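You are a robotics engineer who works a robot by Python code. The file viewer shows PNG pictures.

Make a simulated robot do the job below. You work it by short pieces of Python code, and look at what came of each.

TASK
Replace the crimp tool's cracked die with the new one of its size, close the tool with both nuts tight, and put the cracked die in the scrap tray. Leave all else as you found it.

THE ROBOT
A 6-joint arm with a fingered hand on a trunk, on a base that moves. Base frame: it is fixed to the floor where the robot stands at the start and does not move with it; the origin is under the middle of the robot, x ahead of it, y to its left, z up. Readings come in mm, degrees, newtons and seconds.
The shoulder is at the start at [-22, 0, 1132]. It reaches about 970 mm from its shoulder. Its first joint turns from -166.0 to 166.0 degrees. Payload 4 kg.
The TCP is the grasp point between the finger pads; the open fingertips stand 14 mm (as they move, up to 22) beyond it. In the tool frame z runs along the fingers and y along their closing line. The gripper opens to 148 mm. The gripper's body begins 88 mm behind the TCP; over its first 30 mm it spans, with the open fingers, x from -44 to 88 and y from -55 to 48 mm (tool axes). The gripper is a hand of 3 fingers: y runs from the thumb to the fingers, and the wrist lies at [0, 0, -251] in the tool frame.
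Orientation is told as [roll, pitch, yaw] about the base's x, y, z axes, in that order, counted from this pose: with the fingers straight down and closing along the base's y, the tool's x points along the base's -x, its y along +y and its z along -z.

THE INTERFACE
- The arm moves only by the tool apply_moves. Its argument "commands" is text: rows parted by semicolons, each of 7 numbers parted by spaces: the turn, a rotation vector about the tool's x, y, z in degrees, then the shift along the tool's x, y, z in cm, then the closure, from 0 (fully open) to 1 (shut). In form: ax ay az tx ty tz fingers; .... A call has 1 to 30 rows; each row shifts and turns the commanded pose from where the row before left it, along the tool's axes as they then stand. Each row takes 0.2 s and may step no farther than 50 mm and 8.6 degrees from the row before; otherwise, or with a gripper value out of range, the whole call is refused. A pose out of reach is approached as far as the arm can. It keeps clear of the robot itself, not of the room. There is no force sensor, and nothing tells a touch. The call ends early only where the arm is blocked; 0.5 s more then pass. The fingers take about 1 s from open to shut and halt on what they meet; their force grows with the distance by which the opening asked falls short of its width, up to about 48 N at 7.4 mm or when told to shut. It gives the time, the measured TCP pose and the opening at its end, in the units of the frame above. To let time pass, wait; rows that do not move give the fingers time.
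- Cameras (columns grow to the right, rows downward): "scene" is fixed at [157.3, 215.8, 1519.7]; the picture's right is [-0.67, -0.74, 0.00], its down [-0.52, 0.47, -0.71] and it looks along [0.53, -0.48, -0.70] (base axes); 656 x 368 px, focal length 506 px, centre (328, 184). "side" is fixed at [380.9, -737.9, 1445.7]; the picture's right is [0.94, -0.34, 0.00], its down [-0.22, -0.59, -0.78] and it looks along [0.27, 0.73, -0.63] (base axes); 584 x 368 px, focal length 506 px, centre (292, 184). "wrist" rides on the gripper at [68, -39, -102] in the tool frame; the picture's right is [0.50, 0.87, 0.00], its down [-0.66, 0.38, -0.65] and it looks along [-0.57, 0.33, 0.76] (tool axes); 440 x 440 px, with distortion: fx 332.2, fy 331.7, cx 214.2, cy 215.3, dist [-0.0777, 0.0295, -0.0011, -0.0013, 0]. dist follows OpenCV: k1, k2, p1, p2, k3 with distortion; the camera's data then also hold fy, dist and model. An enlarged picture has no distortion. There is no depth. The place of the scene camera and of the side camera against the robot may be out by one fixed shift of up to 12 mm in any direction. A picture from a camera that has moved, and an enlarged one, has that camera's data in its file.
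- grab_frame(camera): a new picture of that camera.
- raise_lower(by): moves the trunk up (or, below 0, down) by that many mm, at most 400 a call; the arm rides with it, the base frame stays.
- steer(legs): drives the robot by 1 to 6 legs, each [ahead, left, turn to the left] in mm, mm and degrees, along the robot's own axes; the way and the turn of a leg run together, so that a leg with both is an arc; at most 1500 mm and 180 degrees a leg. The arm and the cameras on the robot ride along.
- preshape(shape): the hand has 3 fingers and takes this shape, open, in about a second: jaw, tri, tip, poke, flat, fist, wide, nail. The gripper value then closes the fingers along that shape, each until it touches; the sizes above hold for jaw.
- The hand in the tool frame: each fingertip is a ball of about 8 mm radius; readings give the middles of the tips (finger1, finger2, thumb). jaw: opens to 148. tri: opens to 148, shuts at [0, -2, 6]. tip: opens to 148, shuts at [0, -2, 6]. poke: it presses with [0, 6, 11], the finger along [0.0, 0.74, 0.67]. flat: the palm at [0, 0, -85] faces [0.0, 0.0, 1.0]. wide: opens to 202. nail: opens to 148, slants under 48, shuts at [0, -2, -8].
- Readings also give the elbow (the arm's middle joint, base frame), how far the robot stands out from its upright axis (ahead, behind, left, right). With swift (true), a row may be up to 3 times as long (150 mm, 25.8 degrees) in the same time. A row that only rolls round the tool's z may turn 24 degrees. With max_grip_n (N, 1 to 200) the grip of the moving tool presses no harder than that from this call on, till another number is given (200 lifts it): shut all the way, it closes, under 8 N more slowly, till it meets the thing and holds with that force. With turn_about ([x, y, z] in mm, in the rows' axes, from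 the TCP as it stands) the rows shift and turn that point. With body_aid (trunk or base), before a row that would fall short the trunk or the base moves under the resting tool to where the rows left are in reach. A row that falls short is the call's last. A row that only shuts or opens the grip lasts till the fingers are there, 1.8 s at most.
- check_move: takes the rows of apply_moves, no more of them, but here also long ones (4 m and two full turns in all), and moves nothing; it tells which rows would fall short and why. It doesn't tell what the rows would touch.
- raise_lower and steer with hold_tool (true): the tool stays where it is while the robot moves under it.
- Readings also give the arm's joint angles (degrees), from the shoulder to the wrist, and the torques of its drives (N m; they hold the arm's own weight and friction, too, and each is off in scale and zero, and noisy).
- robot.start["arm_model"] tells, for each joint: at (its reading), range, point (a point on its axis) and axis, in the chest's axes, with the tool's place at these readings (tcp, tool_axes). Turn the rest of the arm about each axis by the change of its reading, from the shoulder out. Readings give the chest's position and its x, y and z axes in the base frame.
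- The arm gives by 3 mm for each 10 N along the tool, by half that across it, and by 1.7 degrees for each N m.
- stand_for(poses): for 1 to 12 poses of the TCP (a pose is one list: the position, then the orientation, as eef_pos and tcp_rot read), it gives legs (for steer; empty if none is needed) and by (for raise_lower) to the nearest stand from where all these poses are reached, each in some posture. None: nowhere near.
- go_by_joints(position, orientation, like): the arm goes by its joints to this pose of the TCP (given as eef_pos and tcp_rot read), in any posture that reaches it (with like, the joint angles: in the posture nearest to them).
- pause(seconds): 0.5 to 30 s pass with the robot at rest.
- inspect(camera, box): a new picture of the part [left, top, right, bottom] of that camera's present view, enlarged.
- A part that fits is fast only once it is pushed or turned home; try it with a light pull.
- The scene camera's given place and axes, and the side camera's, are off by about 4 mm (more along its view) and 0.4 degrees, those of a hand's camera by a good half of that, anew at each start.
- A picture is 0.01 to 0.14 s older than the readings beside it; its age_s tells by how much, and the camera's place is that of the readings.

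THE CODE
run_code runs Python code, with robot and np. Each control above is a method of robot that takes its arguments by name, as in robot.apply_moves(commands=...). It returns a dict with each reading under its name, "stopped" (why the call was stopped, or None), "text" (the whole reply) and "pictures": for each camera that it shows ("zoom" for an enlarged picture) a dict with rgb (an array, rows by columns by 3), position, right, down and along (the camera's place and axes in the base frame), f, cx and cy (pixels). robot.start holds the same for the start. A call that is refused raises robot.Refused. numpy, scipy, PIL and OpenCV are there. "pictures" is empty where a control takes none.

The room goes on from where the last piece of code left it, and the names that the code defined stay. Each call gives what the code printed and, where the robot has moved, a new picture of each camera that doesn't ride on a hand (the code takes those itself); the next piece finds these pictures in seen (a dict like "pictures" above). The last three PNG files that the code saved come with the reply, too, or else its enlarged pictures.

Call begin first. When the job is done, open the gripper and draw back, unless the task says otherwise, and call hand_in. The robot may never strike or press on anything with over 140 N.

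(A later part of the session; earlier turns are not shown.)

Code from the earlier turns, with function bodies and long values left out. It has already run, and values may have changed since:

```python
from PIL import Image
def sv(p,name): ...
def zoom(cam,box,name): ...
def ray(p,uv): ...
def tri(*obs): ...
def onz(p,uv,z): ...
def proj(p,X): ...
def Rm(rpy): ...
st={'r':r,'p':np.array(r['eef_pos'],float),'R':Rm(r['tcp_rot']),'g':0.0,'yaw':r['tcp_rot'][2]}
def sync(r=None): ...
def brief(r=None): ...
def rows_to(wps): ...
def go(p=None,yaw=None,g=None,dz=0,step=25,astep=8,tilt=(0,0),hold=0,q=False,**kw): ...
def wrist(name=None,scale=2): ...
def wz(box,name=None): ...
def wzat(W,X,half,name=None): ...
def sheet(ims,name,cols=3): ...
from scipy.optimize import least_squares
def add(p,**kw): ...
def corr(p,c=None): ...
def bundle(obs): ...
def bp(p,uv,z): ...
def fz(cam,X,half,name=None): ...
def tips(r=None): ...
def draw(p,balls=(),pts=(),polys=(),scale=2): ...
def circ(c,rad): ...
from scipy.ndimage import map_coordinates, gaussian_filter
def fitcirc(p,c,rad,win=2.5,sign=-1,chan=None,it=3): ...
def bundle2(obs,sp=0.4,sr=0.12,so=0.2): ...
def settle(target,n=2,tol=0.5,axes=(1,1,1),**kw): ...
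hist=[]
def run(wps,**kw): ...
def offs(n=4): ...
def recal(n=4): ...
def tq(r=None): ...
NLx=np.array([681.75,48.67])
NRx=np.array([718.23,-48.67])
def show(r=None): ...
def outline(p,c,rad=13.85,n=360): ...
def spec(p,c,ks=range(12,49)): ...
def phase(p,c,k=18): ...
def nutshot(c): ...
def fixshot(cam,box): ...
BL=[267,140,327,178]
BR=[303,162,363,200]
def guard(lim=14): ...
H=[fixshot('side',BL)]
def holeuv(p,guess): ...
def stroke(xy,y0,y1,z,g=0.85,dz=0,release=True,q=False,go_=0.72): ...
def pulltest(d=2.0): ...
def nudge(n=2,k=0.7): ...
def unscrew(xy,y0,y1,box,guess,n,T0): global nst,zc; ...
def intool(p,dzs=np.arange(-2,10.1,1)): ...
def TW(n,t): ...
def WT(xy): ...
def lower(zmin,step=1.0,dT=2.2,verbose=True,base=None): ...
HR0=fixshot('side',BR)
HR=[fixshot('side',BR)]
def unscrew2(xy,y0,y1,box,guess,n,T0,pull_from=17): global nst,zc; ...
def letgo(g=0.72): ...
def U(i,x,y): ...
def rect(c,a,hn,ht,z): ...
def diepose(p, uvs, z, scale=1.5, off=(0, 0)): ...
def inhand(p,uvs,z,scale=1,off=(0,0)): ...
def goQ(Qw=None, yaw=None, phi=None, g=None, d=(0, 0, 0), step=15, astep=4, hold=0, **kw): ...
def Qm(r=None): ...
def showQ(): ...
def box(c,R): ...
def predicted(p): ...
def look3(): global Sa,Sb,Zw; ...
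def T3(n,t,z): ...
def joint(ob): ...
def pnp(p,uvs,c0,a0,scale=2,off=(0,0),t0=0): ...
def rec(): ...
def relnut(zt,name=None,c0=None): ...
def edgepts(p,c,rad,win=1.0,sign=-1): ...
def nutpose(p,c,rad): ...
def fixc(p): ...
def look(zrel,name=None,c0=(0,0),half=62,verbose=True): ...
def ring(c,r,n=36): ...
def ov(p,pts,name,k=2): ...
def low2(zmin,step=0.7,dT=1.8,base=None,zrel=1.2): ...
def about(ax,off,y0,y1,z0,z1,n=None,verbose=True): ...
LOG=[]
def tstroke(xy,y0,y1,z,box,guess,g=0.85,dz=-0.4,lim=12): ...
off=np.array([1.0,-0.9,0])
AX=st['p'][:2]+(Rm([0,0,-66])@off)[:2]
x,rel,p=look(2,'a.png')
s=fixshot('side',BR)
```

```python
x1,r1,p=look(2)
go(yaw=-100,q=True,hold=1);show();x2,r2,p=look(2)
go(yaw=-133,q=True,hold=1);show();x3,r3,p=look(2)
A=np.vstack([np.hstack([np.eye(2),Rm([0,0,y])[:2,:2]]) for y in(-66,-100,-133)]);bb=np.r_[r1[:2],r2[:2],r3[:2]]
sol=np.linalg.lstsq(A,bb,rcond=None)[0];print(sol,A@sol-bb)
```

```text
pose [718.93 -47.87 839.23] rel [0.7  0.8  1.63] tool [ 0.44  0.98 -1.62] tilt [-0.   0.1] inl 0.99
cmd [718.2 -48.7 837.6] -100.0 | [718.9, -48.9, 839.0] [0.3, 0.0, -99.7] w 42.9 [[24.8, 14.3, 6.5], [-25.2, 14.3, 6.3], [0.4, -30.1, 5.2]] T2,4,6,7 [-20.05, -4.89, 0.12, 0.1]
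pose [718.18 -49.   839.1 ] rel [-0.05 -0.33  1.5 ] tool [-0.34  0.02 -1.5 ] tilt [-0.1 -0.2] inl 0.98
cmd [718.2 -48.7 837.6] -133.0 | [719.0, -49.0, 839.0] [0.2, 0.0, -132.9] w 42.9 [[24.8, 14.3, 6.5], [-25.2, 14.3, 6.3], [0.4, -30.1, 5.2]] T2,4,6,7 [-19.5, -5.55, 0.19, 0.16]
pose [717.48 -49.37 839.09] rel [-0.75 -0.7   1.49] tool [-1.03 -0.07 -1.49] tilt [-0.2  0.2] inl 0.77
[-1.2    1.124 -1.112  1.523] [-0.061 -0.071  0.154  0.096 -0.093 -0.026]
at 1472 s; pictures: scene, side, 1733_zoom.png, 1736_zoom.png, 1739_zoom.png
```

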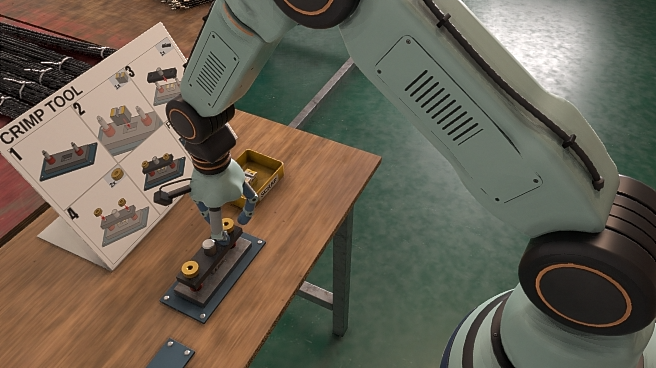

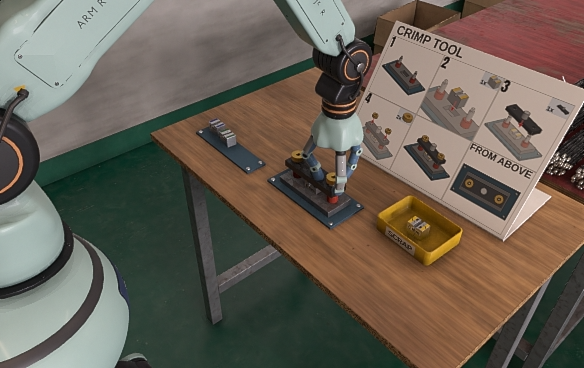

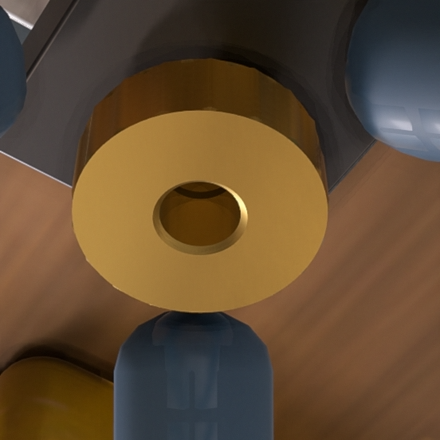

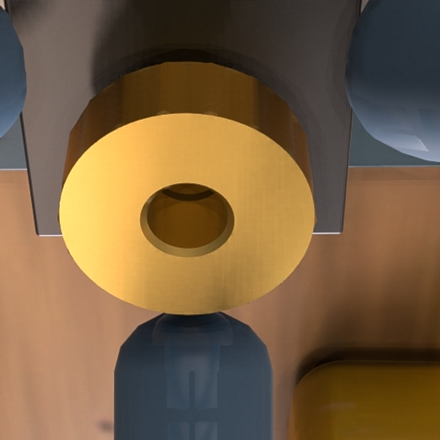

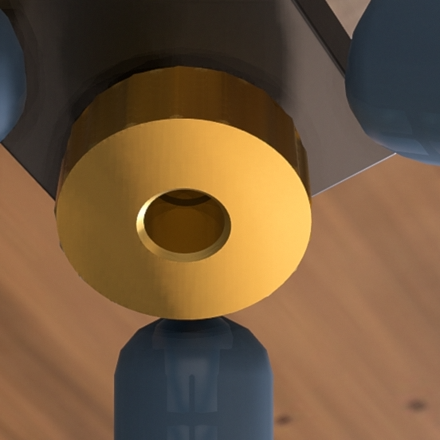

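```python
st['p']=st['p']+np.array([0.9,-0.8,0.8]);hist.clear()
def rstroke(z,g=0.85,dz=-0.4,lim=12,y0=-66,y1=-133):
    xy=NRx
    go([*xy,z],yaw=y0,g=0.72,q=True,astep=8)
    go(g=g,hold=4,q=True);a0=np.array(guard())
    out=[];ok=True
    for i in(1,2,3):
        r=go([*xy,z+dz*i/3],yaw=y0+(y1-y0)*i/3,q=True,astep=6);a=np.array(guard())-a0
        out.append((np.round(a).tolist(),r['joint torques'][6],r['joint torques'][1]))
        if np.abs(a).max()>lim: ok=False;break
    w=r['width']
    if not ok: print('resists at',st['yaw'],out);show();return False
    letgo(0.72);go([*xy,z],yaw=y0,q=True,astep=8)
    s=fixshot('side',BR);uv=holeuv(s,(297,LOGR[-1][1]+10));LOGR.append(uv);print(uv,'w',w,out,st['r']['eef_pos'])
    return s
LOGR=[(297.99,133.8)]
for k in range(5):
    s=rstroke(837.4)
    if s is False: break
if s is not False: sv(s,'a.png')
```

```text
(297.87, 134.44) w 26.7 [([-1.0, -7.0], 0.24, -20.46), ([4.0, 2.0], 0.16, -19.94), ([1.0, 2.0], 0.1, -21.9)] [717.4, -49.4, 836.9]
(297.77, 135.47) w 26.4 [([0.0, -4.0], 0.11, -21.94), ([-3.0, -4.0], 0.1, -21.51), ([-3.0, -2.0], 0.27, -22.12)] [717.2, -49.3, 836.8]
(297.67, 136.41) w 25.0 [([-2.0, 0.0], 0.14, -23.93), ([3.0, -1.0], 0.25, -24.0), ([3.0, 1.0], 0.15, -23.57)] [718.0, -49.1, 837.4]
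(297.57, 137.34) w 26.2 [([0.0, -4.0], 0.17, -22.25), ([0.0, 2.0], 0.14, -22.72), ([4.0, 3.0], 0.11, -22.19)] [718.1, -48.4, 837.4]
(297.59, 138.33) w 25.6 [([0.0, 1.0], 0.22, -21.2), ([0.0, 1.0], 0.14, -21.45), ([0.0, -0.0], 0.22, -21.94)] [717.5, -47.8, 836.5]
at 1525 s; pictures: scene, side, a.png
```

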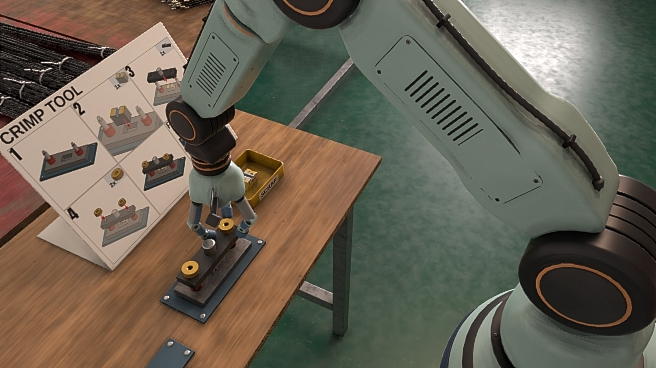

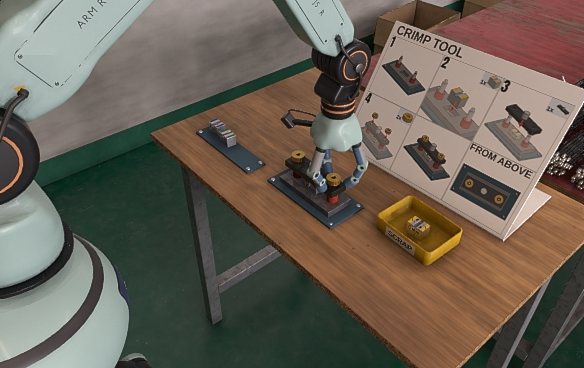

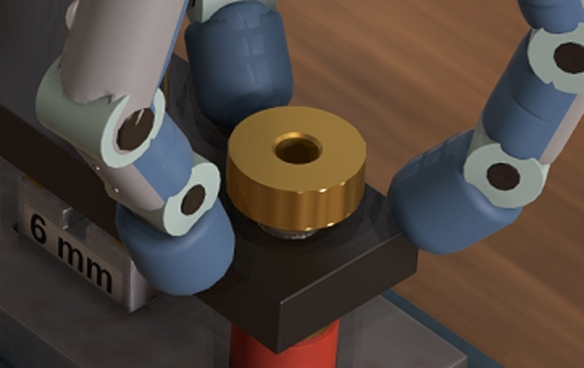

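```python
for k in range(6):
    s=rstroke(837.3)
    if s is False: break
if s is not False: sv(s,'a.png')
```

```text
(297.56, 139.12) w 25.5 [([0.0, 0.0], 0.15, -21.28), ([0.0, 0.0], 0.24, -20.94), ([0.0, 0.0], 0.2, -20.52)] [718.1, -48.7, 838.0]
(297.4, 140.17) w 29.3 [([0.0, 0.0], 0.11, -23.44), ([0.0, 0.0], 0.18, -24.61), ([0.0, 5.0], 0.2, -23.1)] [718.3, -47.5, 836.0]
(297.43, 140.85) w 26.1 [([0.0, 0.0], 0.17, -22.53), ([0.0, 4.0], 0.14, -22.3), ([0.0, -1.0], 0.21, -22.85)] [718.6, -49.5, 837.1]
(297.45, 141.8) w 28.3 [([1.0, 8.0], 0.14, -23.01), ([1.0, 8.0], 0.22, -23.68), ([1.0, 8.0], 0.19, -23.08)] [716.8, -46.4, 837.1]
(297.28, 142.51) w 26.7 [([0.0, 0.0], 0.13, -19.39), ([0.0, 0.0], 0.14, -20.34), ([0.0, 4.0], 0.21, -20.46)] [717.2, -48.0, 836.9]
(297.16, 143.56) w 27.8 [([-0.0, 5.0], 0.17, -23.88), ([-0.0, 5.0], 0.25, -23.76), ([-0.0, 5.0], 0.26, -23.83)] [719.3, -49.9, 837.4]
at 1586 s; pictures: scene, side, a.png
```

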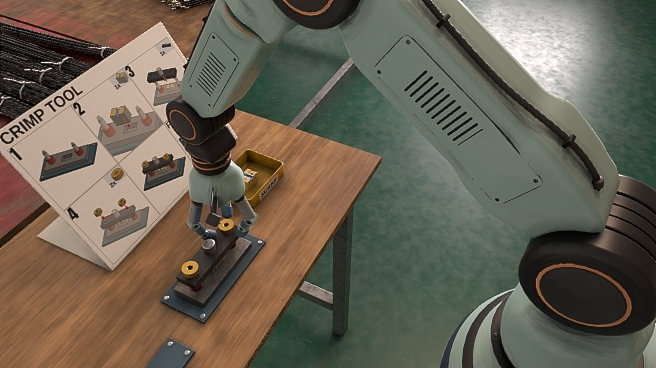

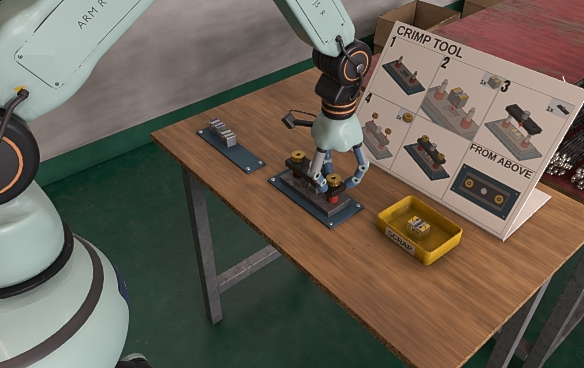

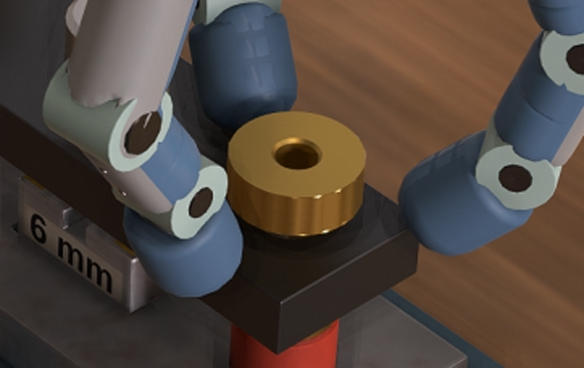

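```python
for k in range(8):
    s=rstroke(836.9,dz=-0.3)
    if s is False: break
if s is not False: sv(s,'a.png')
```

```text
(297.08, 144.47) w 26.1 [([-0.0, 3.0], 0.1, -20.05), ([-0.0, 3.0], 0.13, -20.92), ([-0.0, 3.0], 0.12, -20.09)] [718.2, -47.2, 835.2]
(297.12, 145.39) w 26.2 [([0.0, 0.0], 0.16, -23.39), ([1.0, 1.0], 0.18, -23.2), ([1.0, 1.0], 0.15, -24.91)] [716.6, -48.5, 836.1]
(297.05, 146.4) w 23.8 [([0.0, 0.0], 0.21, -20.89), ([0.0, 0.0], 0.23, -19.73), ([3.0, 0.0], 0.17, -20.05)] [717.2, -48.1, 836.9]
(296.96, 147.22) w 27.3 [([-2.0, -6.0], 0.23, -25.12), ([3.0, -6.0], 0.13, -23.51), ([3.0, -6.0], 0.2, -23.24)] [718.5, -49.3, 836.8]
(296.87, 148.27) w 27.3 [([-5.0, -8.0], 0.23, -24.34), ([-1.0, 0.0], 0.08, -22.97), ([-1.0, 0.0], 0.16, -22.47)] [717.1, -47.7, 835.9]
(296.92, 149.06) w 29.8 [([0.0, -4.0], 0.09, -21.72), ([-1.0, -2.0], 0.15, -24.01), ([-1.0, -1.0], 0.14, -25.01)] [718.4, -47.4, 837.0]
(296.8, 149.95) w 26.2 [([-1.0, 0.0], 0.22, -23.16), ([-1.0, 0.0], 0.08, -24.21), ([-1.0, 0.0], 0.23, -23.86)] [719.4, -49.5, 836.3]
(296.72, 150.62) w 24.4 [([3.0, 0.0], 0.21, -23.22), ([4.0, 0.0], 0.1, -23.65), ([2.0, 0.0], 0.12, -23.07)] [717.8, -47.9, 837.2]
at 1671 s; pictures: scene, side, a.png
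```

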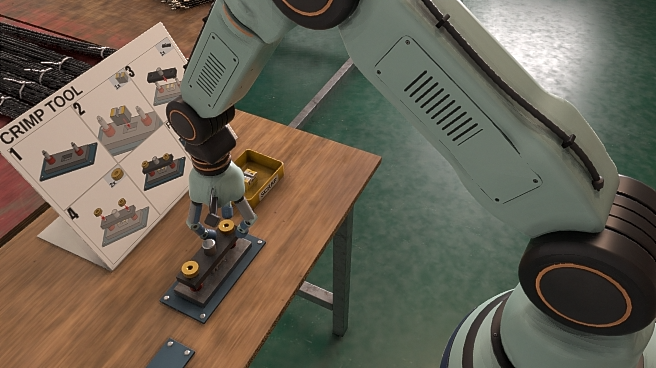

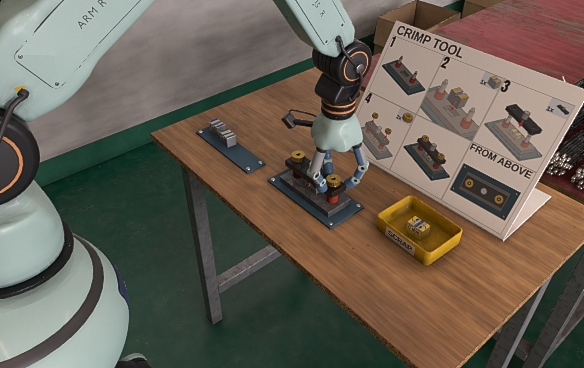

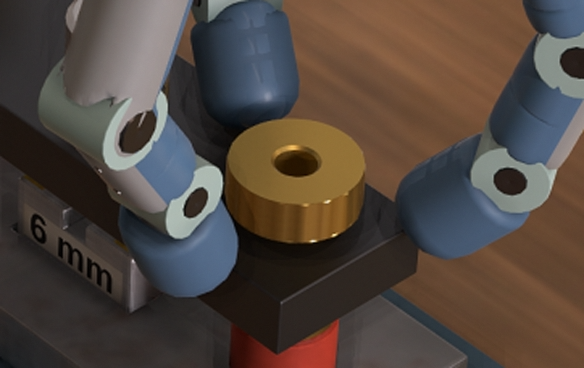

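```python
def angs():
    f=np.array(st['r']['fingertips']);return (np.degrees(np.arctan2(f[:,1],f[:,0]))-np.array([30,150,-90])+180)%360-180
def fine(xy,y0,y1,z,g=0.86,step=6,tlim=0.62,lag=14,release=True):
    go([*xy,z],yaw=y0,g=0.72,q=True,astep=8)
    go(g=g,hold=4,q=True);show();a0=angs()
    y=y0;hit=False
    while y>y1+1e-6:
        y=max(y1,y-step);r=go(yaw=y,q=True);a=angs()-a0;T=r['joint torques']
        print(round(y,1),r['tcp_rot'][2],'T7',T[6],'T2',T[1],'lag',np.round(a),'w',r['width'],[f[2] for f in r['fingertips']])
        if T[6]>tlim or np.abs(a[:2].mean())>lag: hit=True;break
    if release and not hit: letgo(0.72)
    return hit
def rcheck():
    go(yaw=-66,q=True,astep=8)
    s=fixshot('side',BR);uv=holeuv(s,(297,LOGR[-1][1]+10));LOGR.append(uv);print(uv);return s
for k in range(2):
    hit=fine(NRx,-66,-133,836.7,step=8.4)
    if hit: break
    s=rcheck()
sv(fixshot('side',BR),'a.png')
```

```text
cmd [718.2 -48.7 836.7] -66.0 | [717.4, -49.1, 834.7] [0.3, 0.0, -65.9] w 26.2 [[15.8, 9.5, 4.3], [-15.6, 9.7, 5.2], [-0.2, -18.0, 3.7]] T2,4,6,7 [-22.09, -5.73, 0.3, 0.18]
-74.4 -74.2 T7 0.1 T2 -23.66 lag [0. 0. 0.] w 26.2 [4.3, 5.2, 3.7]
-82.8 -82.6 T7 0.24 T2 -23.71 lag [0. 0. 0.] w 26.2 [4.3, 5.2, 3.7]
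-91.2 -90.9 T7 0.09 T2 -22.53 lag [ 0.  0. -0.] w 26.2 [4.3, 5.2, 4.5]
-99.6 -99.0 T7 0.18 T2 -21.75 lag [0. 0. 1.] w 26.3 [5.5, 5.2, 3.8]
-108.0 -107.8 T7 0.22 T2 -22.84 lag [5. 1. 1.] w 26.2 [4.9, 5.4, 3.8]
-116.4 -116.3 T7 0.2 T2 -22.5 lag [ 2. -2.  1.] w 26.2 [4.4, 5.3, 3.8]
-124.8 -124.3 T7 0.19 T2 -23.17 lag [ 2. -2.  1.] w 26.0 [4.4, 5.3, 3.8]
-133 -132.4 T7 0.19 T2 -24.45 lag [ 2. -2.  1.] w 26.1 [4.4, 5.3, 4.2]
(296.62, 151.56)
cmd [718.2 -48.7 836.7] -66.0 | [718.3, -49.5, 834.7] [0.2, -0.1, -65.7] w 28.9 [[15.8, 10.1, 3.3], [-16.3, 9.2, 4.0], [0.1, -18.7, 3.6]] T2,4,6,7 [-22.62, -6.24, -0.09, 0.14]
-74.4 -74.3 T7 0.09 T2 -25.03 lag [-2. -2.  0.] w 28.9 [3.7, 4.2, 3.6]
-82.8 -82.6 T7 0.18 T2 -25.48 lag [-2. -3.  0.] w 28.9 [3.7, 3.3, 3.6]
-91.2 -90.9 T7 0.23 T2 -25.59 lag [-2. -1.  0.] w 28.9 [3.7, 3.6, 3.6]
-99.6 -99.5 T7 0.12 T2 -25.6 lag [-2.  1.  0.] w 28.9 [3.7, 4.3, 3.6]
-108.0 -107.6 T7 0.26 T2 -26.1 lag [-2. -4.  0.] w 28.9 [3.7, 4.1, 3.6]
-116.4 -116.3 T7 0.15 T2 -25.76 lag [-13. -13.   0.] w 28.8 [4.1, 3.0, 3.6]
-124.8 -124.3 T7 0.25 T2 -26.58 lag [-20. -16.   0.] w 28.8 [3.5, 2.6, 3.6]
at 1693 s; pictures: scene, side, a.png
```

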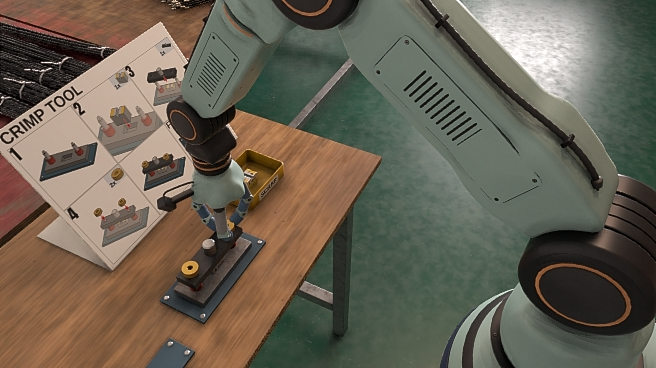

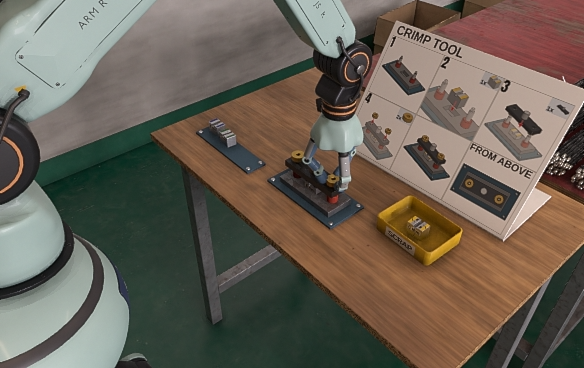

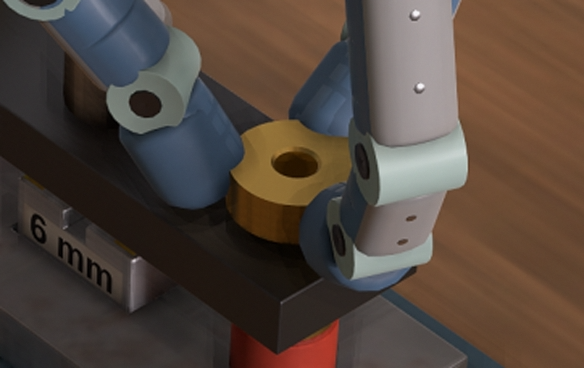

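```python
def T7(n=6):
    v=[robot.pause(seconds=0.5) for _ in range(n)];st['r']=v[-1]
    return np.round(np.mean([r['joint torques'] for r in v],0),2)
print(T7());show()
x,rel,pA=look(0,'a.png')
letgo(0.72);print(T7());show()
x,rel,pB=look(0,'b.png')
s=rcheck();sv(s,'c.png')
x,rel,pC=look(0)
for p_ in(pA,pB,pC):
    f=fitcirc(p_,p_['tcp']+np.array([0,0,-1.]),13.85,3.0);print(f[:3],phase(p_,f[0]))
```

```text
[  3.86 -18.84   0.31  -6.39  -0.32  -1.1    0.22]
cmd [718.2 -48.7 836.7] -124.8 | [717.5, -47.3, 847.8] [0.1, 0.4, -124.5] w 20.7 [[12.7, 8.6, 3.3], [-11.8, 7.4, 4.2], [-0.2, -19.2, 6.4]] T2,4,6,7 [-10.76, -3.98, -1.38, 0.15]
pose [717.19 -47.27 837.57] rel [-1.04  1.4   0.87] tool [ 0.57 -1.65 -0.87] tilt [-2.8 -0.5] inl 0.28
[  2.1  -20.24   0.16  -5.24   0.1    0.04   0.15]
cmd [718.2 -48.7 836.7] -124.8 | [718.4, -49.1, 837.0] [-0.1, 0.1, -124.4] w 41.4 [[24.3, 14.2, 5.9], [-25.3, 15.0, 5.9], [0.0, -29.1, 5.8]] T2,4,6,7 [-19.9, -5.48, 0.04, 0.09]
pose [718.49 -49.89 834.8 ] rel [ 0.26 -1.22 -1.9 ] tool [-0.86  0.91  1.89] tilt [-0.1 -0.1] inl 0.89
(296.66, 152.51)
pose [719.43 -49.72 835.88] rel [ 1.2  -1.05 -0.82] tool [-1.45  0.66  0.81] tilt [-0.   0.1] inl 0.95
(array([717.701, -51.067, 835.7  ]), np.float64(13.585899212446492), 0.3611111111111111) (np.float64(0.014), -4.9)
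(array([718.559, -49.223, 835.7  ]), np.float64(13.746312116048975), 0.8888888888888888) (np.float64(0.011), 0.9)
(array([719.54 , -49.811, 835.7  ]), np.float64(13.888196173249156), 0.9583333333333334) (np.float64(0.014), -0.4)
at 1703 s; pictures: scene, side, a.png, b.png, c.png
```

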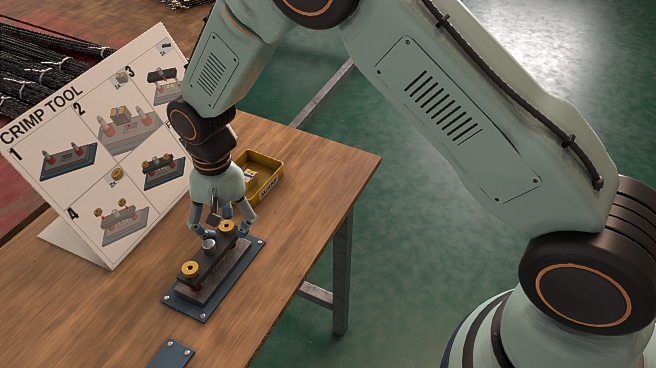

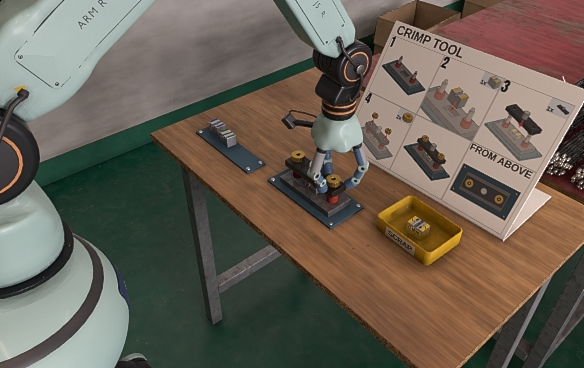

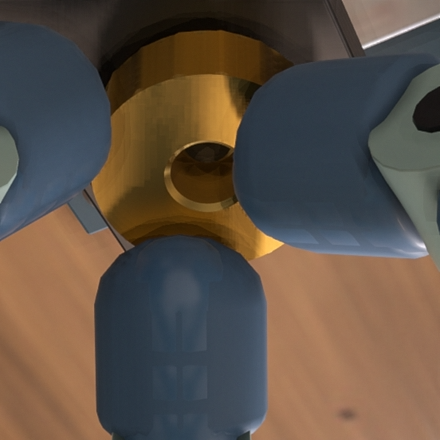

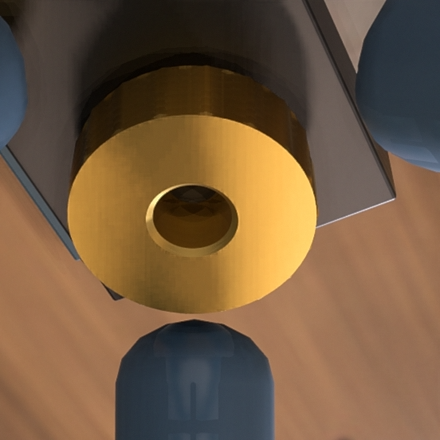

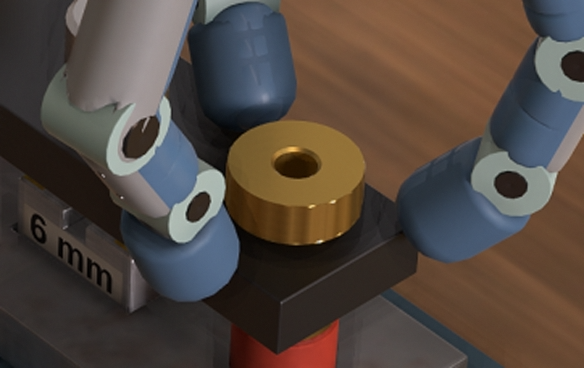

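```python
print(holeuv(HR0,(297,162)))
def grip(xy,y0,z=836.3,zp=834.0,g=0.86):
    go([*xy,z],yaw=y0,g=0.72,q=True,astep=8);show()
    go(g=0.80,hold=2,q=True)
    go([*xy,zp],g=g,hold=4,q=True);show()
    return angs()
def turn(y1,a0,step=4,tlim=0.62,lag=16):
    y=st['yaw']
    while y>y1+1e-6:
        y=max(y1,y-step);r=go(yaw=y,q=True);a=angs()-a0;T=r['joint torques']
        print(round(y,1),r['tcp_rot'][2],r['eef_pos'],'T7',T[6],'T2',T[1],'lag',np.round(a),'w',r['width'],[f[2] for f in r['fingertips']])
        if T[6]>tlim or np.abs(a[:2].mean())>lag or r['eef_pos'][2]>839: return True
    return False
a0=grip(NRx,-66)
turn(-110,a0)
letgo(0.72);show()
go([*NRx,836.7],q=True)
s=rcheck();x,rel,pC=look(0,'a.png')
```

```text
(299.24, 151.52)
cmd [718.2 -48.7 836.3] -66.0 | [718.5, -48.5, 835.8] [0.1, 0.3, -65.7] w 41.4 [[24.3, 14.2, 5.9], [-25.3, 15.0, 5.9], [0.0, -29.1, 5.8]] T2,4,6,7 [-20.36, -5.06, 0.08, 0.24]
cmd [718.2 -48.7 834. ] -66.0 | [717.8, -49.4, 834.5] [0.1, 0.1, -65.8] w 27.5 [[15.6, 9.0, 3.9], [-15.7, 8.3, 3.2], [-0.3, -16.8, 4.1]] T2,4,6,7 [-21.17, -5.16, -0.2, 0.17]
-70.0 -69.5 [717.8, -49.8, 834.4] T7 0.15 T2 -21.01 lag [-2. -6.  0.] w 27.5 [3.4, 3.8, 4.1]
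-74.0 -73.3 [718.4, -50.0, 832.6] T7 0.39 T2 -20.57 lag [-8. -9.  0.] w 27.2 [4.1, 3.4, 4.1]
-78.0 -77.5 [717.7, -47.7, 834.4] T7 0.27 T2 -20.62 lag [ -5. -12.   2.] w 27.2 [4.3, 3.6, 4.3]
-82.0 -81.6 [717.7, -47.5, 834.4] T7 0.43 T2 -20.91 lag [ -8. -12.   2.] w 27.1 [4.3, 3.6, 4.9]
-86.0 -85.2 [717.6, -47.5, 834.4] T7 0.43 T2 -20.2 lag [ -9. -20.   2.] w 27.1 [3.7, 4.8, 4.9]
-90.0 -89.1 [717.8, -47.2, 834.4] T7 0.58 T2 -21.03 lag [-11. -20.   2.] w 27.5 [3.7, 4.8, 4.2]
-94.0 -92.8 [718.3, -45.6, 833.2] T7 0.41 T2 -19.24 lag [ -9. -18.   2.] w 27.1 [2.4, 4.1, 4.2]
-98.0 -97.7 [709.9, -50.6, 831.8] T7 0.22 T2 -26.44 lag [133.  91.   2.] w 21.0 [-20.4, -8.7, -0.5]
cmd [718.2 -48.7 834. ] -98.0 | [718.9, -48.6, 832.7] [0.2, -0.1, -97.7] w 41.3 [[26.0, 14.5, 5.6], [-25.0, 14.3, 5.8], [-0.3, -29.1, 6.3]] T2,4,6,7 [-20.03, -4.8, 0.04, 0.11]
(296.72, 152.48)
pose [720.08 -49.81 835.56] rel [ 1.85 -1.14 -1.14] tool [-1.8   1.21  1.14] tilt [-0.   0.1] inl 0.94
at 1715 s; pictures: scene, side, a.png
```

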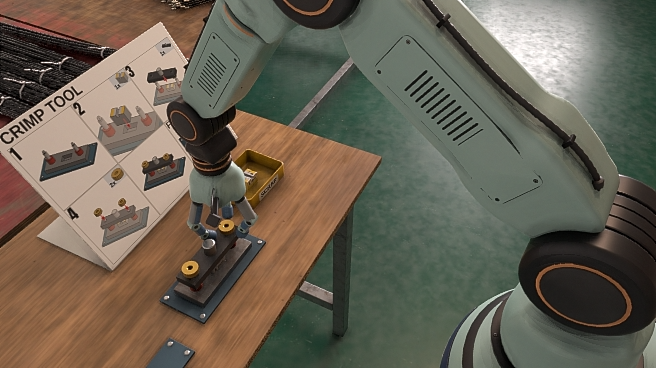

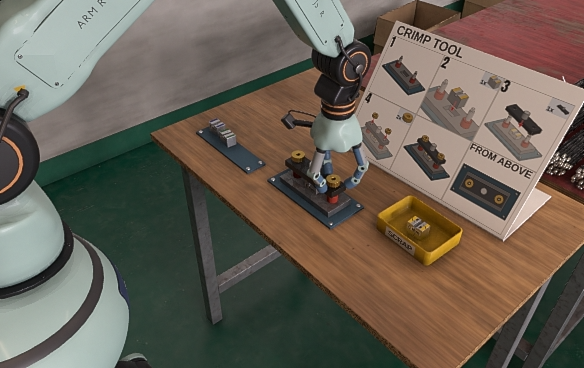

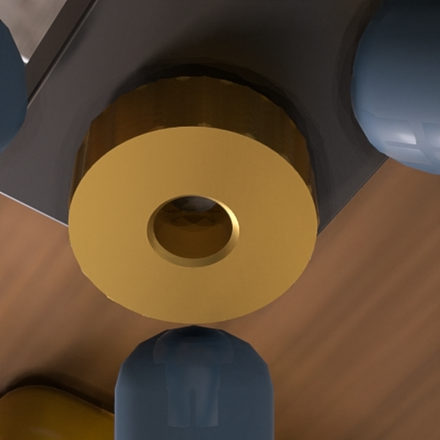

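```python
for k in range(3):
    x,rel,pC=look(-1);f=fitcirc(pC,x[:3],13.85,2.0);print(phase(pC,f[0]))
sh=[fixshot('side',BR) for k in range(3)]
print([holeuv(s,(297,162)) for s in sh])
def crop(p,u,v,k=4,h=75): return np.array(Image.fromarray(p['rgb'][v-h:v+h+20,u-h:u+h]).resize((2*h*k,(2*h+20)*k),Image.BICUBIC))
sheet([crop(HR0,297,170),crop(sh[0],297,170)],'a.png',2)
print(HR0['position'],sh[0]['position'],HR0['cx'],sh[0]['cx'],HR0['cy'],sh[0]['cy'])
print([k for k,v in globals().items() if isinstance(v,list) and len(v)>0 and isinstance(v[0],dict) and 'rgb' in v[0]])
```

```text
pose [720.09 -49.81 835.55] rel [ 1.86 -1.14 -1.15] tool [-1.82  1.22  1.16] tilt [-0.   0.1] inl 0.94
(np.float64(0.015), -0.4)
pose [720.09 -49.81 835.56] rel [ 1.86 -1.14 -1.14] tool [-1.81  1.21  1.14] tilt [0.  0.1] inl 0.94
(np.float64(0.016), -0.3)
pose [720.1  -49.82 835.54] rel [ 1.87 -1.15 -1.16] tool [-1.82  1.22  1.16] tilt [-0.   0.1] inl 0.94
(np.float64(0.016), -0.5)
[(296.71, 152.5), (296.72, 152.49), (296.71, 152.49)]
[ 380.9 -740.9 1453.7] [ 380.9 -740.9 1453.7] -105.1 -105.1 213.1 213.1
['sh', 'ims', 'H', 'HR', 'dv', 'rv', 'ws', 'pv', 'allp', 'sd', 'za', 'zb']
at 1715 s; pictures: a.png
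```

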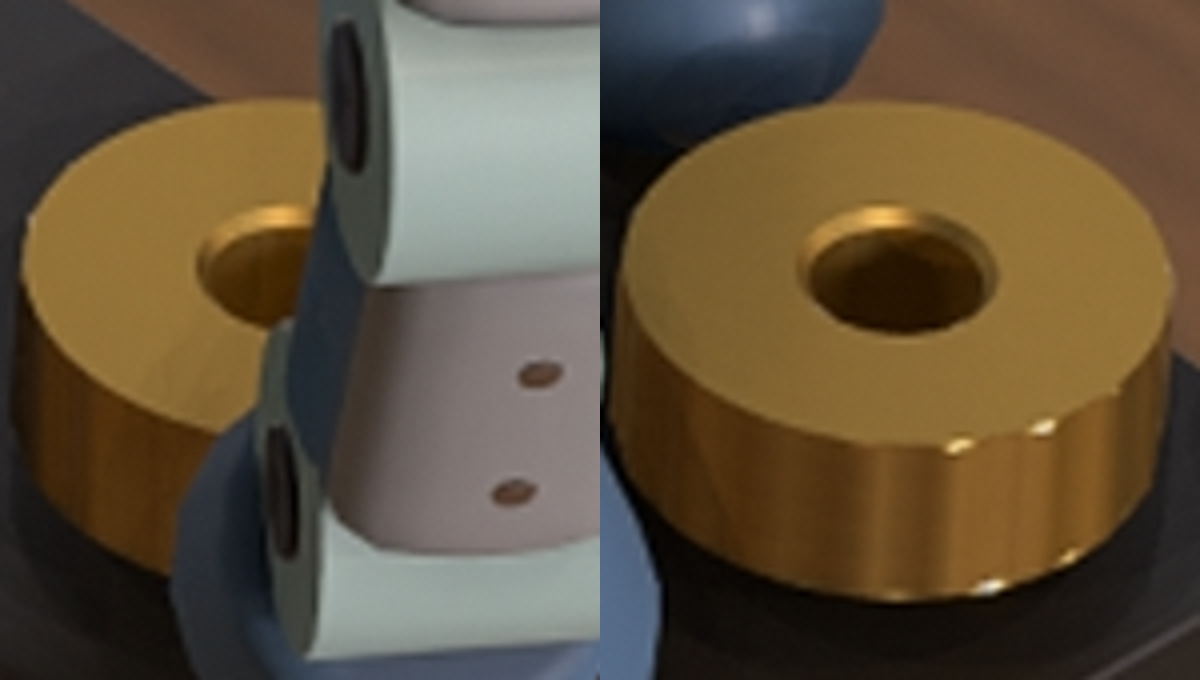

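```python
def reg(a,b,box):
    l,t,r,bt=box
    fa=gaussian_filter(a['rgb'].astype(float)[...,:2].sum(-1),0.8);fb=gaussian_filter(b['rgb'].astype(float)[...,:2].sum(-1),0.8)
    yy,xx=np.mgrid[t:bt,l:r]
    def res(x):
        return (map_coordinates(fb,[yy+x[0],xx],order=3)*x[1]+x[2]-fa[yy,xx]).ravel()
    return round(least_squares(res,[0,1,0],loss='soft_l1',f_scale=5).x[0],3)
for box in[(275,142,293,158),(250,185,272,203),(236,175,256,195),(283,114,298,126)]:
    print(box,[reg(HR0,s,box) for s in sh])
print('bar edge',[reg(HR0,s,(200,245,250,300)) for s in sh], [reg(HR0,s,(230,320,270,360)) for s in sh])
print(len(HR),[holeuv(p,(297,160)) for p in HR[:5]])
print(len(H),[holeuv(p,(304,140)) for p in H[:5]])
sheet([HR0['rgb'],HR[0]['rgb'],HR[1]['rgb'],sh[0]['rgb']],'a.png',2)
```

```text
(275, 142, 293, 158) [np.float64(0.474), np.float64(0.48), np.float64(0.477)]
(250, 185, 272, 203) [np.float64(0.448), np.float64(0.466), np.float64(0.458)]
(236, 175, 256, 195) [np.float64(0.445), np.float64(0.471), np.float64(0.443)]
(283, 114, 298, 126) [np.float64(0.446), np.float64(0.457), np.float64(0.432)]
bar edge [np.float64(16.595), np.float64(16.588), np.float64(16.65)] [np.float64(1.724), np.float64(1.724), np.float64(1.729)]
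22 [(296.62, 151.74), (296.71, 150.89), (296.72, 150.37), (296.87, 149.26), (296.83, 148.4)]
20 [(303.55, 131.41), (303.79, 130.52), (303.86, 129.58), (303.9, 128.78), (303.87, 127.84)]
at 1715 s; pictures: a.png
```

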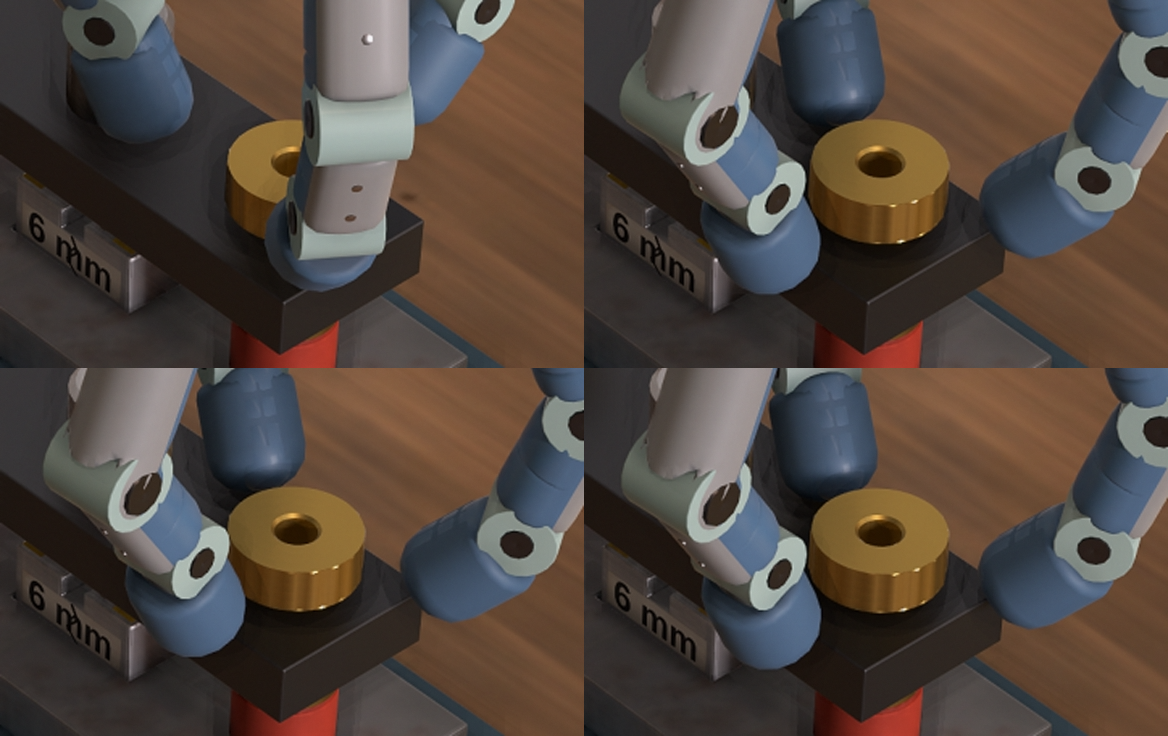

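```python
go([None,None,875],q=True,step=12);show()
hist.clear()
go([690,25,875],yaw=-40,q=True,hold=1);go([*NLx,875],yaw=-6,q=True,hold=1)
for z in(865,855,846): go([None,None,z],q=True,hold=1)
print(offs(5));recal(5)
go([*NLx,837],q=True,step=5,hold=1);show()
x1,r1,p=look(0)
go(yaw=-40,q=True,hold=1);show();x2,r2,p=look(0)
go(yaw=-73,q=True,hold=1);show();x3,r3,p=look(0,'a.png')
A=np.vstack([np.hstack([np.eye(2),Rm([0,0,y])[:2,:2]]) for y in(-6,-40,-73)]);bb=np.r_[r1[:2],r2[:2],r3[:2]]
sol=np.linalg.lstsq(A,bb,rcond=None)[0];print(sol,A@sol-bb)
def lcheck():
    go(yaw=-73,q=True,astep=8)
    s=fixshot('side',BL);uv=holeuv(s,(304,141));LOG.append(uv)
    x,rel,pC=look(-1);f=fitcirc(pC,x[:3],13.85,2.0);print(uv,phase(pC,f[0]));return s
s=lcheck();sv(s,'b.png')
```

```text
cmd [718.2 -48.7 875. ] -66.0 | [717.7, -48.9, 874.2] [0.3, -0.1, -65.7] w 41.0 [[25.5, 14.4, 6.5], [-25.0, 14.3, 5.8], [-0.3, -29.1, 6.3]] T2,4,6,7 [-18.94, -5.67, 0.14, 0.19]
(array([-1.32 , -0.076, -0.76 ]), array([ 0.009, -0.421,  0.26 ]))
recal [-1.32  -0.076 -0.76 ] [ 0.009 -0.421  0.26 ]
cmd [681.8  48.7 837. ] -5.7 | [683.2, 47.5, 837.8] [-0.1, 0.2, -5.7] w 41.0 [[25.5, 14.4, 6.5], [-25.0, 14.3, 5.8], [-0.3, -29.1, 6.3]] T2,4,6,7 [-19.59, -5.03, 0.05, 0.21]
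pose [682.18  49.63 835.75] rel [ 0.43  0.96 -1.25] tool [-0.34  1.    1.25] tilt [0.2 0.2] inl 0.95
cmd [681.8  48.7 837. ] -40.0 | [681.7, 48.8, 837.5] [0.1, 0.2, -39.9] w 41.0 [[25.5, 14.4, 6.5], [-25.0, 14.3, 5.8], [-0.3, -29.1, 6.3]] T2,4,6,7 [-19.95, -5.01, 0.07, 0.18]
pose [682.04  47.24 835.64] rel [ 0.29 -1.43 -1.36] tool [-1.14 -0.91  1.35] tilt [0.1 0. ] inl 0.93
cmd [681.8  48.7 837. ] -73.0 | [681.9, 47.8, 836.6] [-0.3, 0.1, -73.1] w 41.0 [[25.5, 14.4, 6.5], [-25.0, 14.3, 5.8], [-0.3, -29.1, 6.3]] T2,4,6,7 [-19.73, -4.79, 0.13, 0.02]
pose [681.9   48.35 835.92] rel [ 0.15 -0.32 -1.08] tool [-0.35  0.05  1.08] tilt [0.1 0. ] inl 0.99
[-0.729  0.238 -1.237  0.298] [ 0.104 -0.559  0.124  1.099 -0.228 -0.539]
pose [681.85  48.09 836.03] rel [ 0.1  -0.58 -0.97] tool [-0.59 -0.07  0.97] tilt [0.1 0. ] inl 0.99
(303.81, 130.01) (np.float64(0.013), 5.4)
at 1724 s; pictures: scene, side, a.png, b.png
```

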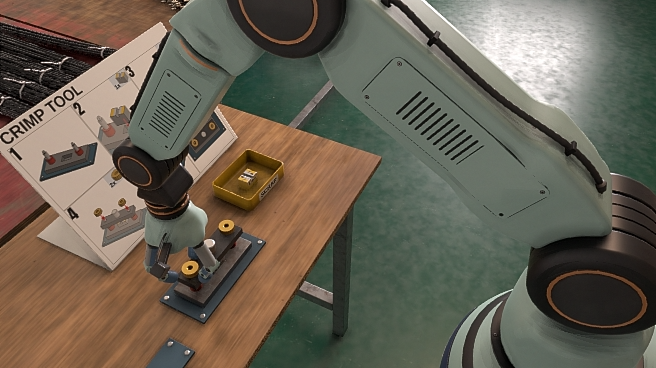

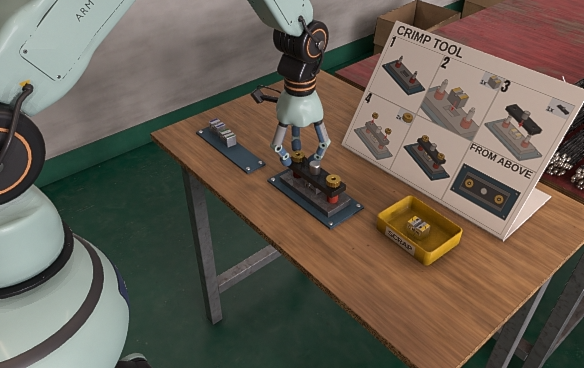

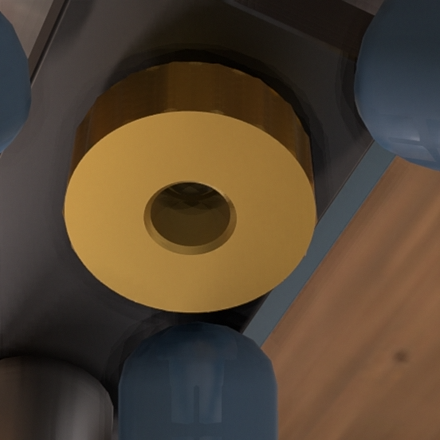

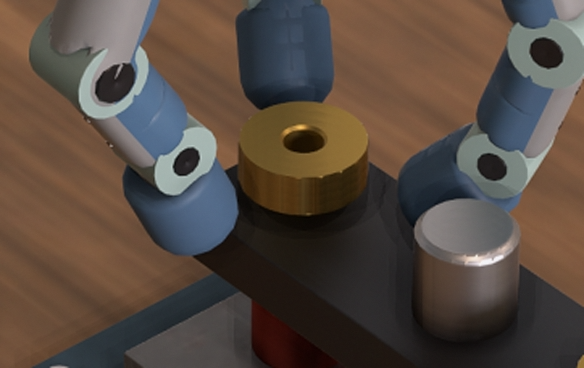

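```python
st['p']=st['p']+np.array([0.6,-0.3,0.2])
for k in range(2):
    a0=grip(NLx,-6,z=836.6,zp=835.0,g=0.85)
    hit=turn(-73,a0,step=11.2,tlim=0.5,lag=11)
    go([None,None,836],q=True);letgo(0.72);go([*NLx,836.8],q=True)
    s=lcheck()
    if hit: break
sv(s,'a.png')
```

```text
cmd [681.8  48.7 836.6] -6.0 | [682.1, 50.1, 837.1] [0.0, 0.3, -5.8] w 41.0 [[25.5, 14.4, 6.5], [-25.0, 14.3, 5.8], [-0.3, -29.1, 6.3]] T2,4,6,7 [-20.6, -5.01, 0.15, 0.16]
cmd [681.8  48.7 835. ] -6.0 | [681.3, 49.3, 834.5] [-0.1, 0.2, -5.9] w 28.0 [[15.3, 10.2, 3.9], [-14.9, 8.7, 4.1], [-0.1, -18.5, 4.2]] T2,4,6,7 [-23.4, -5.59, 0.29, 0.24]
-17.2 -17.4 [681.5, 49.2, 834.5] T7 0.17 T2 -23.69 lag [0. 0. 0.] w 28.0 [3.9, 4.1, 4.2]
-28.4 -28.6 [681.6, 49.2, 834.5] T7 0.26 T2 -23.67 lag [-3.  0.  0.] w 28.0 [4.2, 4.1, 3.9]
-39.6 -39.8 [681.6, 49.1, 834.6] T7 0.23 T2 -25.04 lag [-3. -4.  0.] w 28.0 [4.2, 4.0, 3.9]
-50.8 -50.5 [681.7, 48.9, 834.5] T7 0.19 T2 -25.19 lag [-3. -4. -1.] w 28.0 [4.2, 4.0, 4.6]
-62.0 -62.2 [681.6, 48.8, 834.5] T7 0.27 T2 -25.16 lag [-3. -4. -1.] w 28.0 [4.2, 4.0, 4.6]
-73 -73.0 [681.6, 48.8, 834.5] T7 0.2 T2 -25.26 lag [-3.  1. -1.] w 28.0 [4.2, 3.4, 4.6]
pose [683.13  47.02 835.97] rel [ 1.38 -1.65 -0.83] tool [-1.98  0.84  0.82] tilt [-0.   0.1] inl 0.99
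(303.8, 130.74) (np.float64(0.014), -0.3)
cmd [681.8  48.7 836.6] -6.0 | [681.8, 48.8, 837.2] [0.1, 0.0, -5.8] w 41.6 [[24.3, 14.4, 6.1], [-24.9, 14.1, 5.7], [-0.6, -27.6, 4.8]] T2,4,6,7 [-20.42, -5.16, 0.07, 0.06]
cmd [681.8  48.7 835. ] -6.0 | [681.4, 50.2, 835.4] [0.1, 0.0, -5.9] w 28.5 [[15.1, 10.0, 3.8], [-15.6, 9.0, 4.1], [0.3, -18.0, 4.2]] T2,4,6,7 [-21.54, -5.27, -0.08, 0.13]
-17.2 -17.3 [681.2, 50.4, 835.4] T7 0.11 T2 -22.25 lag [0. 0. 0.] w 28.3 [3.8, 4.1, 4.2]
-28.4 -28.7 [681.3, 50.3, 835.4] T7 0.09 T2 -21.95 lag [0. 0. 0.] w 28.3 [3.8, 4.1, 4.2]
-39.6 -39.6 [681.4, 50.1, 835.4] T7 0.12 T2 -21.3 lag [0. 0. 0.] w 28.3 [3.8, 4.1, 4.2]
-50.8 -51.2 [681.5, 49.9, 835.5] T7 0.16 T2 -23.26 lag [-3.  0.  0.] w 28.3 [4.3, 4.1, 4.2]
-62.0 -62.3 [681.4, 49.9, 835.3] T7 0.22 T2 -21.51 lag [-3.  0.  0.] w 28.3 [4.3, 4.1, 4.2]
-73 -73.3 [681.3, 49.8, 835.2] T7 0.23 T2 -22.39 lag [-3.  0.  0.] w 28.3 [4.3, 4.1, 4.2]
pose [684.07  48.32 834.98] rel [ 2.32 -0.35 -1.82] tool [-1.    2.13  1.82] tilt [-0.2  0.1] inl 0.99
(303.75, 131.65) (np.float64(0.014), -7.1)
at 1751 s; pictures: scene, side, a.png
```

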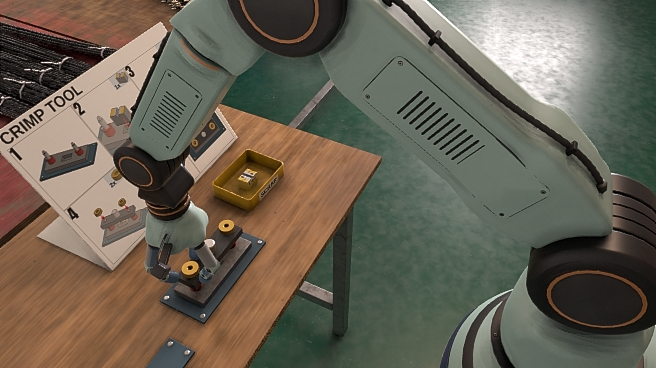

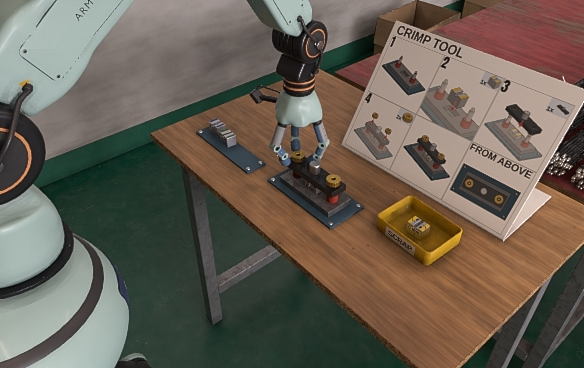

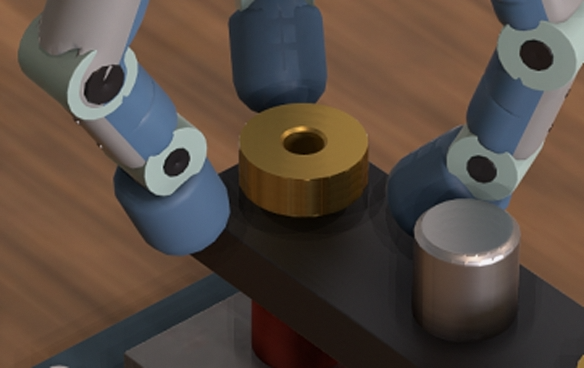

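```python
a0=grip(NLx,-6,z=836.2,zp=833.8,g=0.86)
hit=turn(-73,a0,step=4.8,tlim=0.5,lag=12)
go([None,None,835.5],q=True);letgo(0.72);go([*NLx,836.8],q=True)
s=lcheck();sv(s,'a.png')
```

```text
cmd [681.8  48.7 836.2] -6.0 | [682.2, 50.6, 835.7] [-0.2, 0.1, -6.3] w 42.0 [[25.4, 13.6, 6.2], [-24.8, 14.4, 6.8], [0.6, -27.9, 6.1]] T2,4,6,7 [-20.21, -4.85, 0.04, 0.13]
cmd [681.8  48.7 833.8] -6.0 | [682.0, 49.6, 834.2] [-0.2, 0.1, -6.3] w 26.5 [[15.6, 10.0, 4.8], [-14.7, 9.7, 4.5], [-0.2, -17.9, 4.6]] T2,4,6,7 [-19.31, -4.65, 0.09, 0.16]
-10.8 -11.1 [682.2, 49.7, 834.2] T7 0.21 T2 -18.93 lag [-2.  0.  0.] w 26.5 [4.4, 4.5, 3.5]
-15.6 -15.9 [682.4, 49.8, 834.3] T7 0.2 T2 -21.33 lag [-2.  0.  0.] w 26.6 [4.4, 4.5, 3.5]
-20.4 -20.4 [682.2, 49.7, 834.3] T7 0.22 T2 -19.44 lag [-2.  0.  0.] w 26.6 [4.4, 4.5, 3.5]
-25.2 -25.2 [682.2, 49.7, 834.2] T7 0.26 T2 -19.69 lag [-0.  0.  0.] w 26.6 [3.9, 4.5, 3.5]
-30.0 -30.2 [682.2, 49.7, 834.2] T7 0.21 T2 -19.83 lag [-0.  0.  0.] w 26.6 [3.9, 4.5, 3.5]
-34.8 -34.6 [682.2, 49.6, 834.2] T7 0.2 T2 -18.34 lag [-4.  0.  0.] w 26.6 [3.5, 4.5, 3.5]
-39.6 -39.6 [682.2, 49.6, 834.2] T7 0.17 T2 -19.45 lag [-4.  0.  0.] w 26.6 [3.5, 4.5, 3.5]
-44.4 -44.3 [682.2, 49.5, 834.2] T7 0.16 T2 -20.04 lag [-4.  0.  0.] w 26.6 [3.5, 4.5, 3.5]
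-49.2 -49.1 [682.1, 49.6, 834.2] T7 0.18 T2 -20.32 lag [1. 0. 0.] w 26.6 [3.5, 4.5, 3.5]
-54.0 -54.3 [682.2, 49.5, 834.2] T7 0.22 T2 -19.92 lag [-2.  0.  0.] w 26.6 [4.5, 4.5, 3.5]
-58.8 -59.0 [682.3, 49.5, 834.2] T7 0.26 T2 -19.58 lag [-2.  0.  0.] w 26.6 [4.5, 4.5, 3.5]
-63.6 -63.5 [682.2, 49.5, 834.1] T7 0.21 T2 -20.36 lag [-2.  0.  0.] w 26.6 [4.5, 4.5, 3.5]
-68.4 -68.6 [682.2, 49.5, 834.1] T7 0.2 T2 -19.89 lag [-2.  0.  0.] w 26.6 [4.5, 4.5, 3.5]
-73 -72.8 [682.2, 49.3, 834.1] T7 0.13 T2 -19.76 lag [-2.  0.  0.] w 26.6 [4.5, 4.5, 3.5]
pose [682.68  47.05 835.71] rel [ 0.93 -1.62 -1.09] tool [-1.81  0.42  1.09] tilt [-0.1 -0. ] inl 0.99
(303.75, 132.51) (np.float64(0.011), 5.5)
at 1766 s; pictures: scene, side, a.png
```

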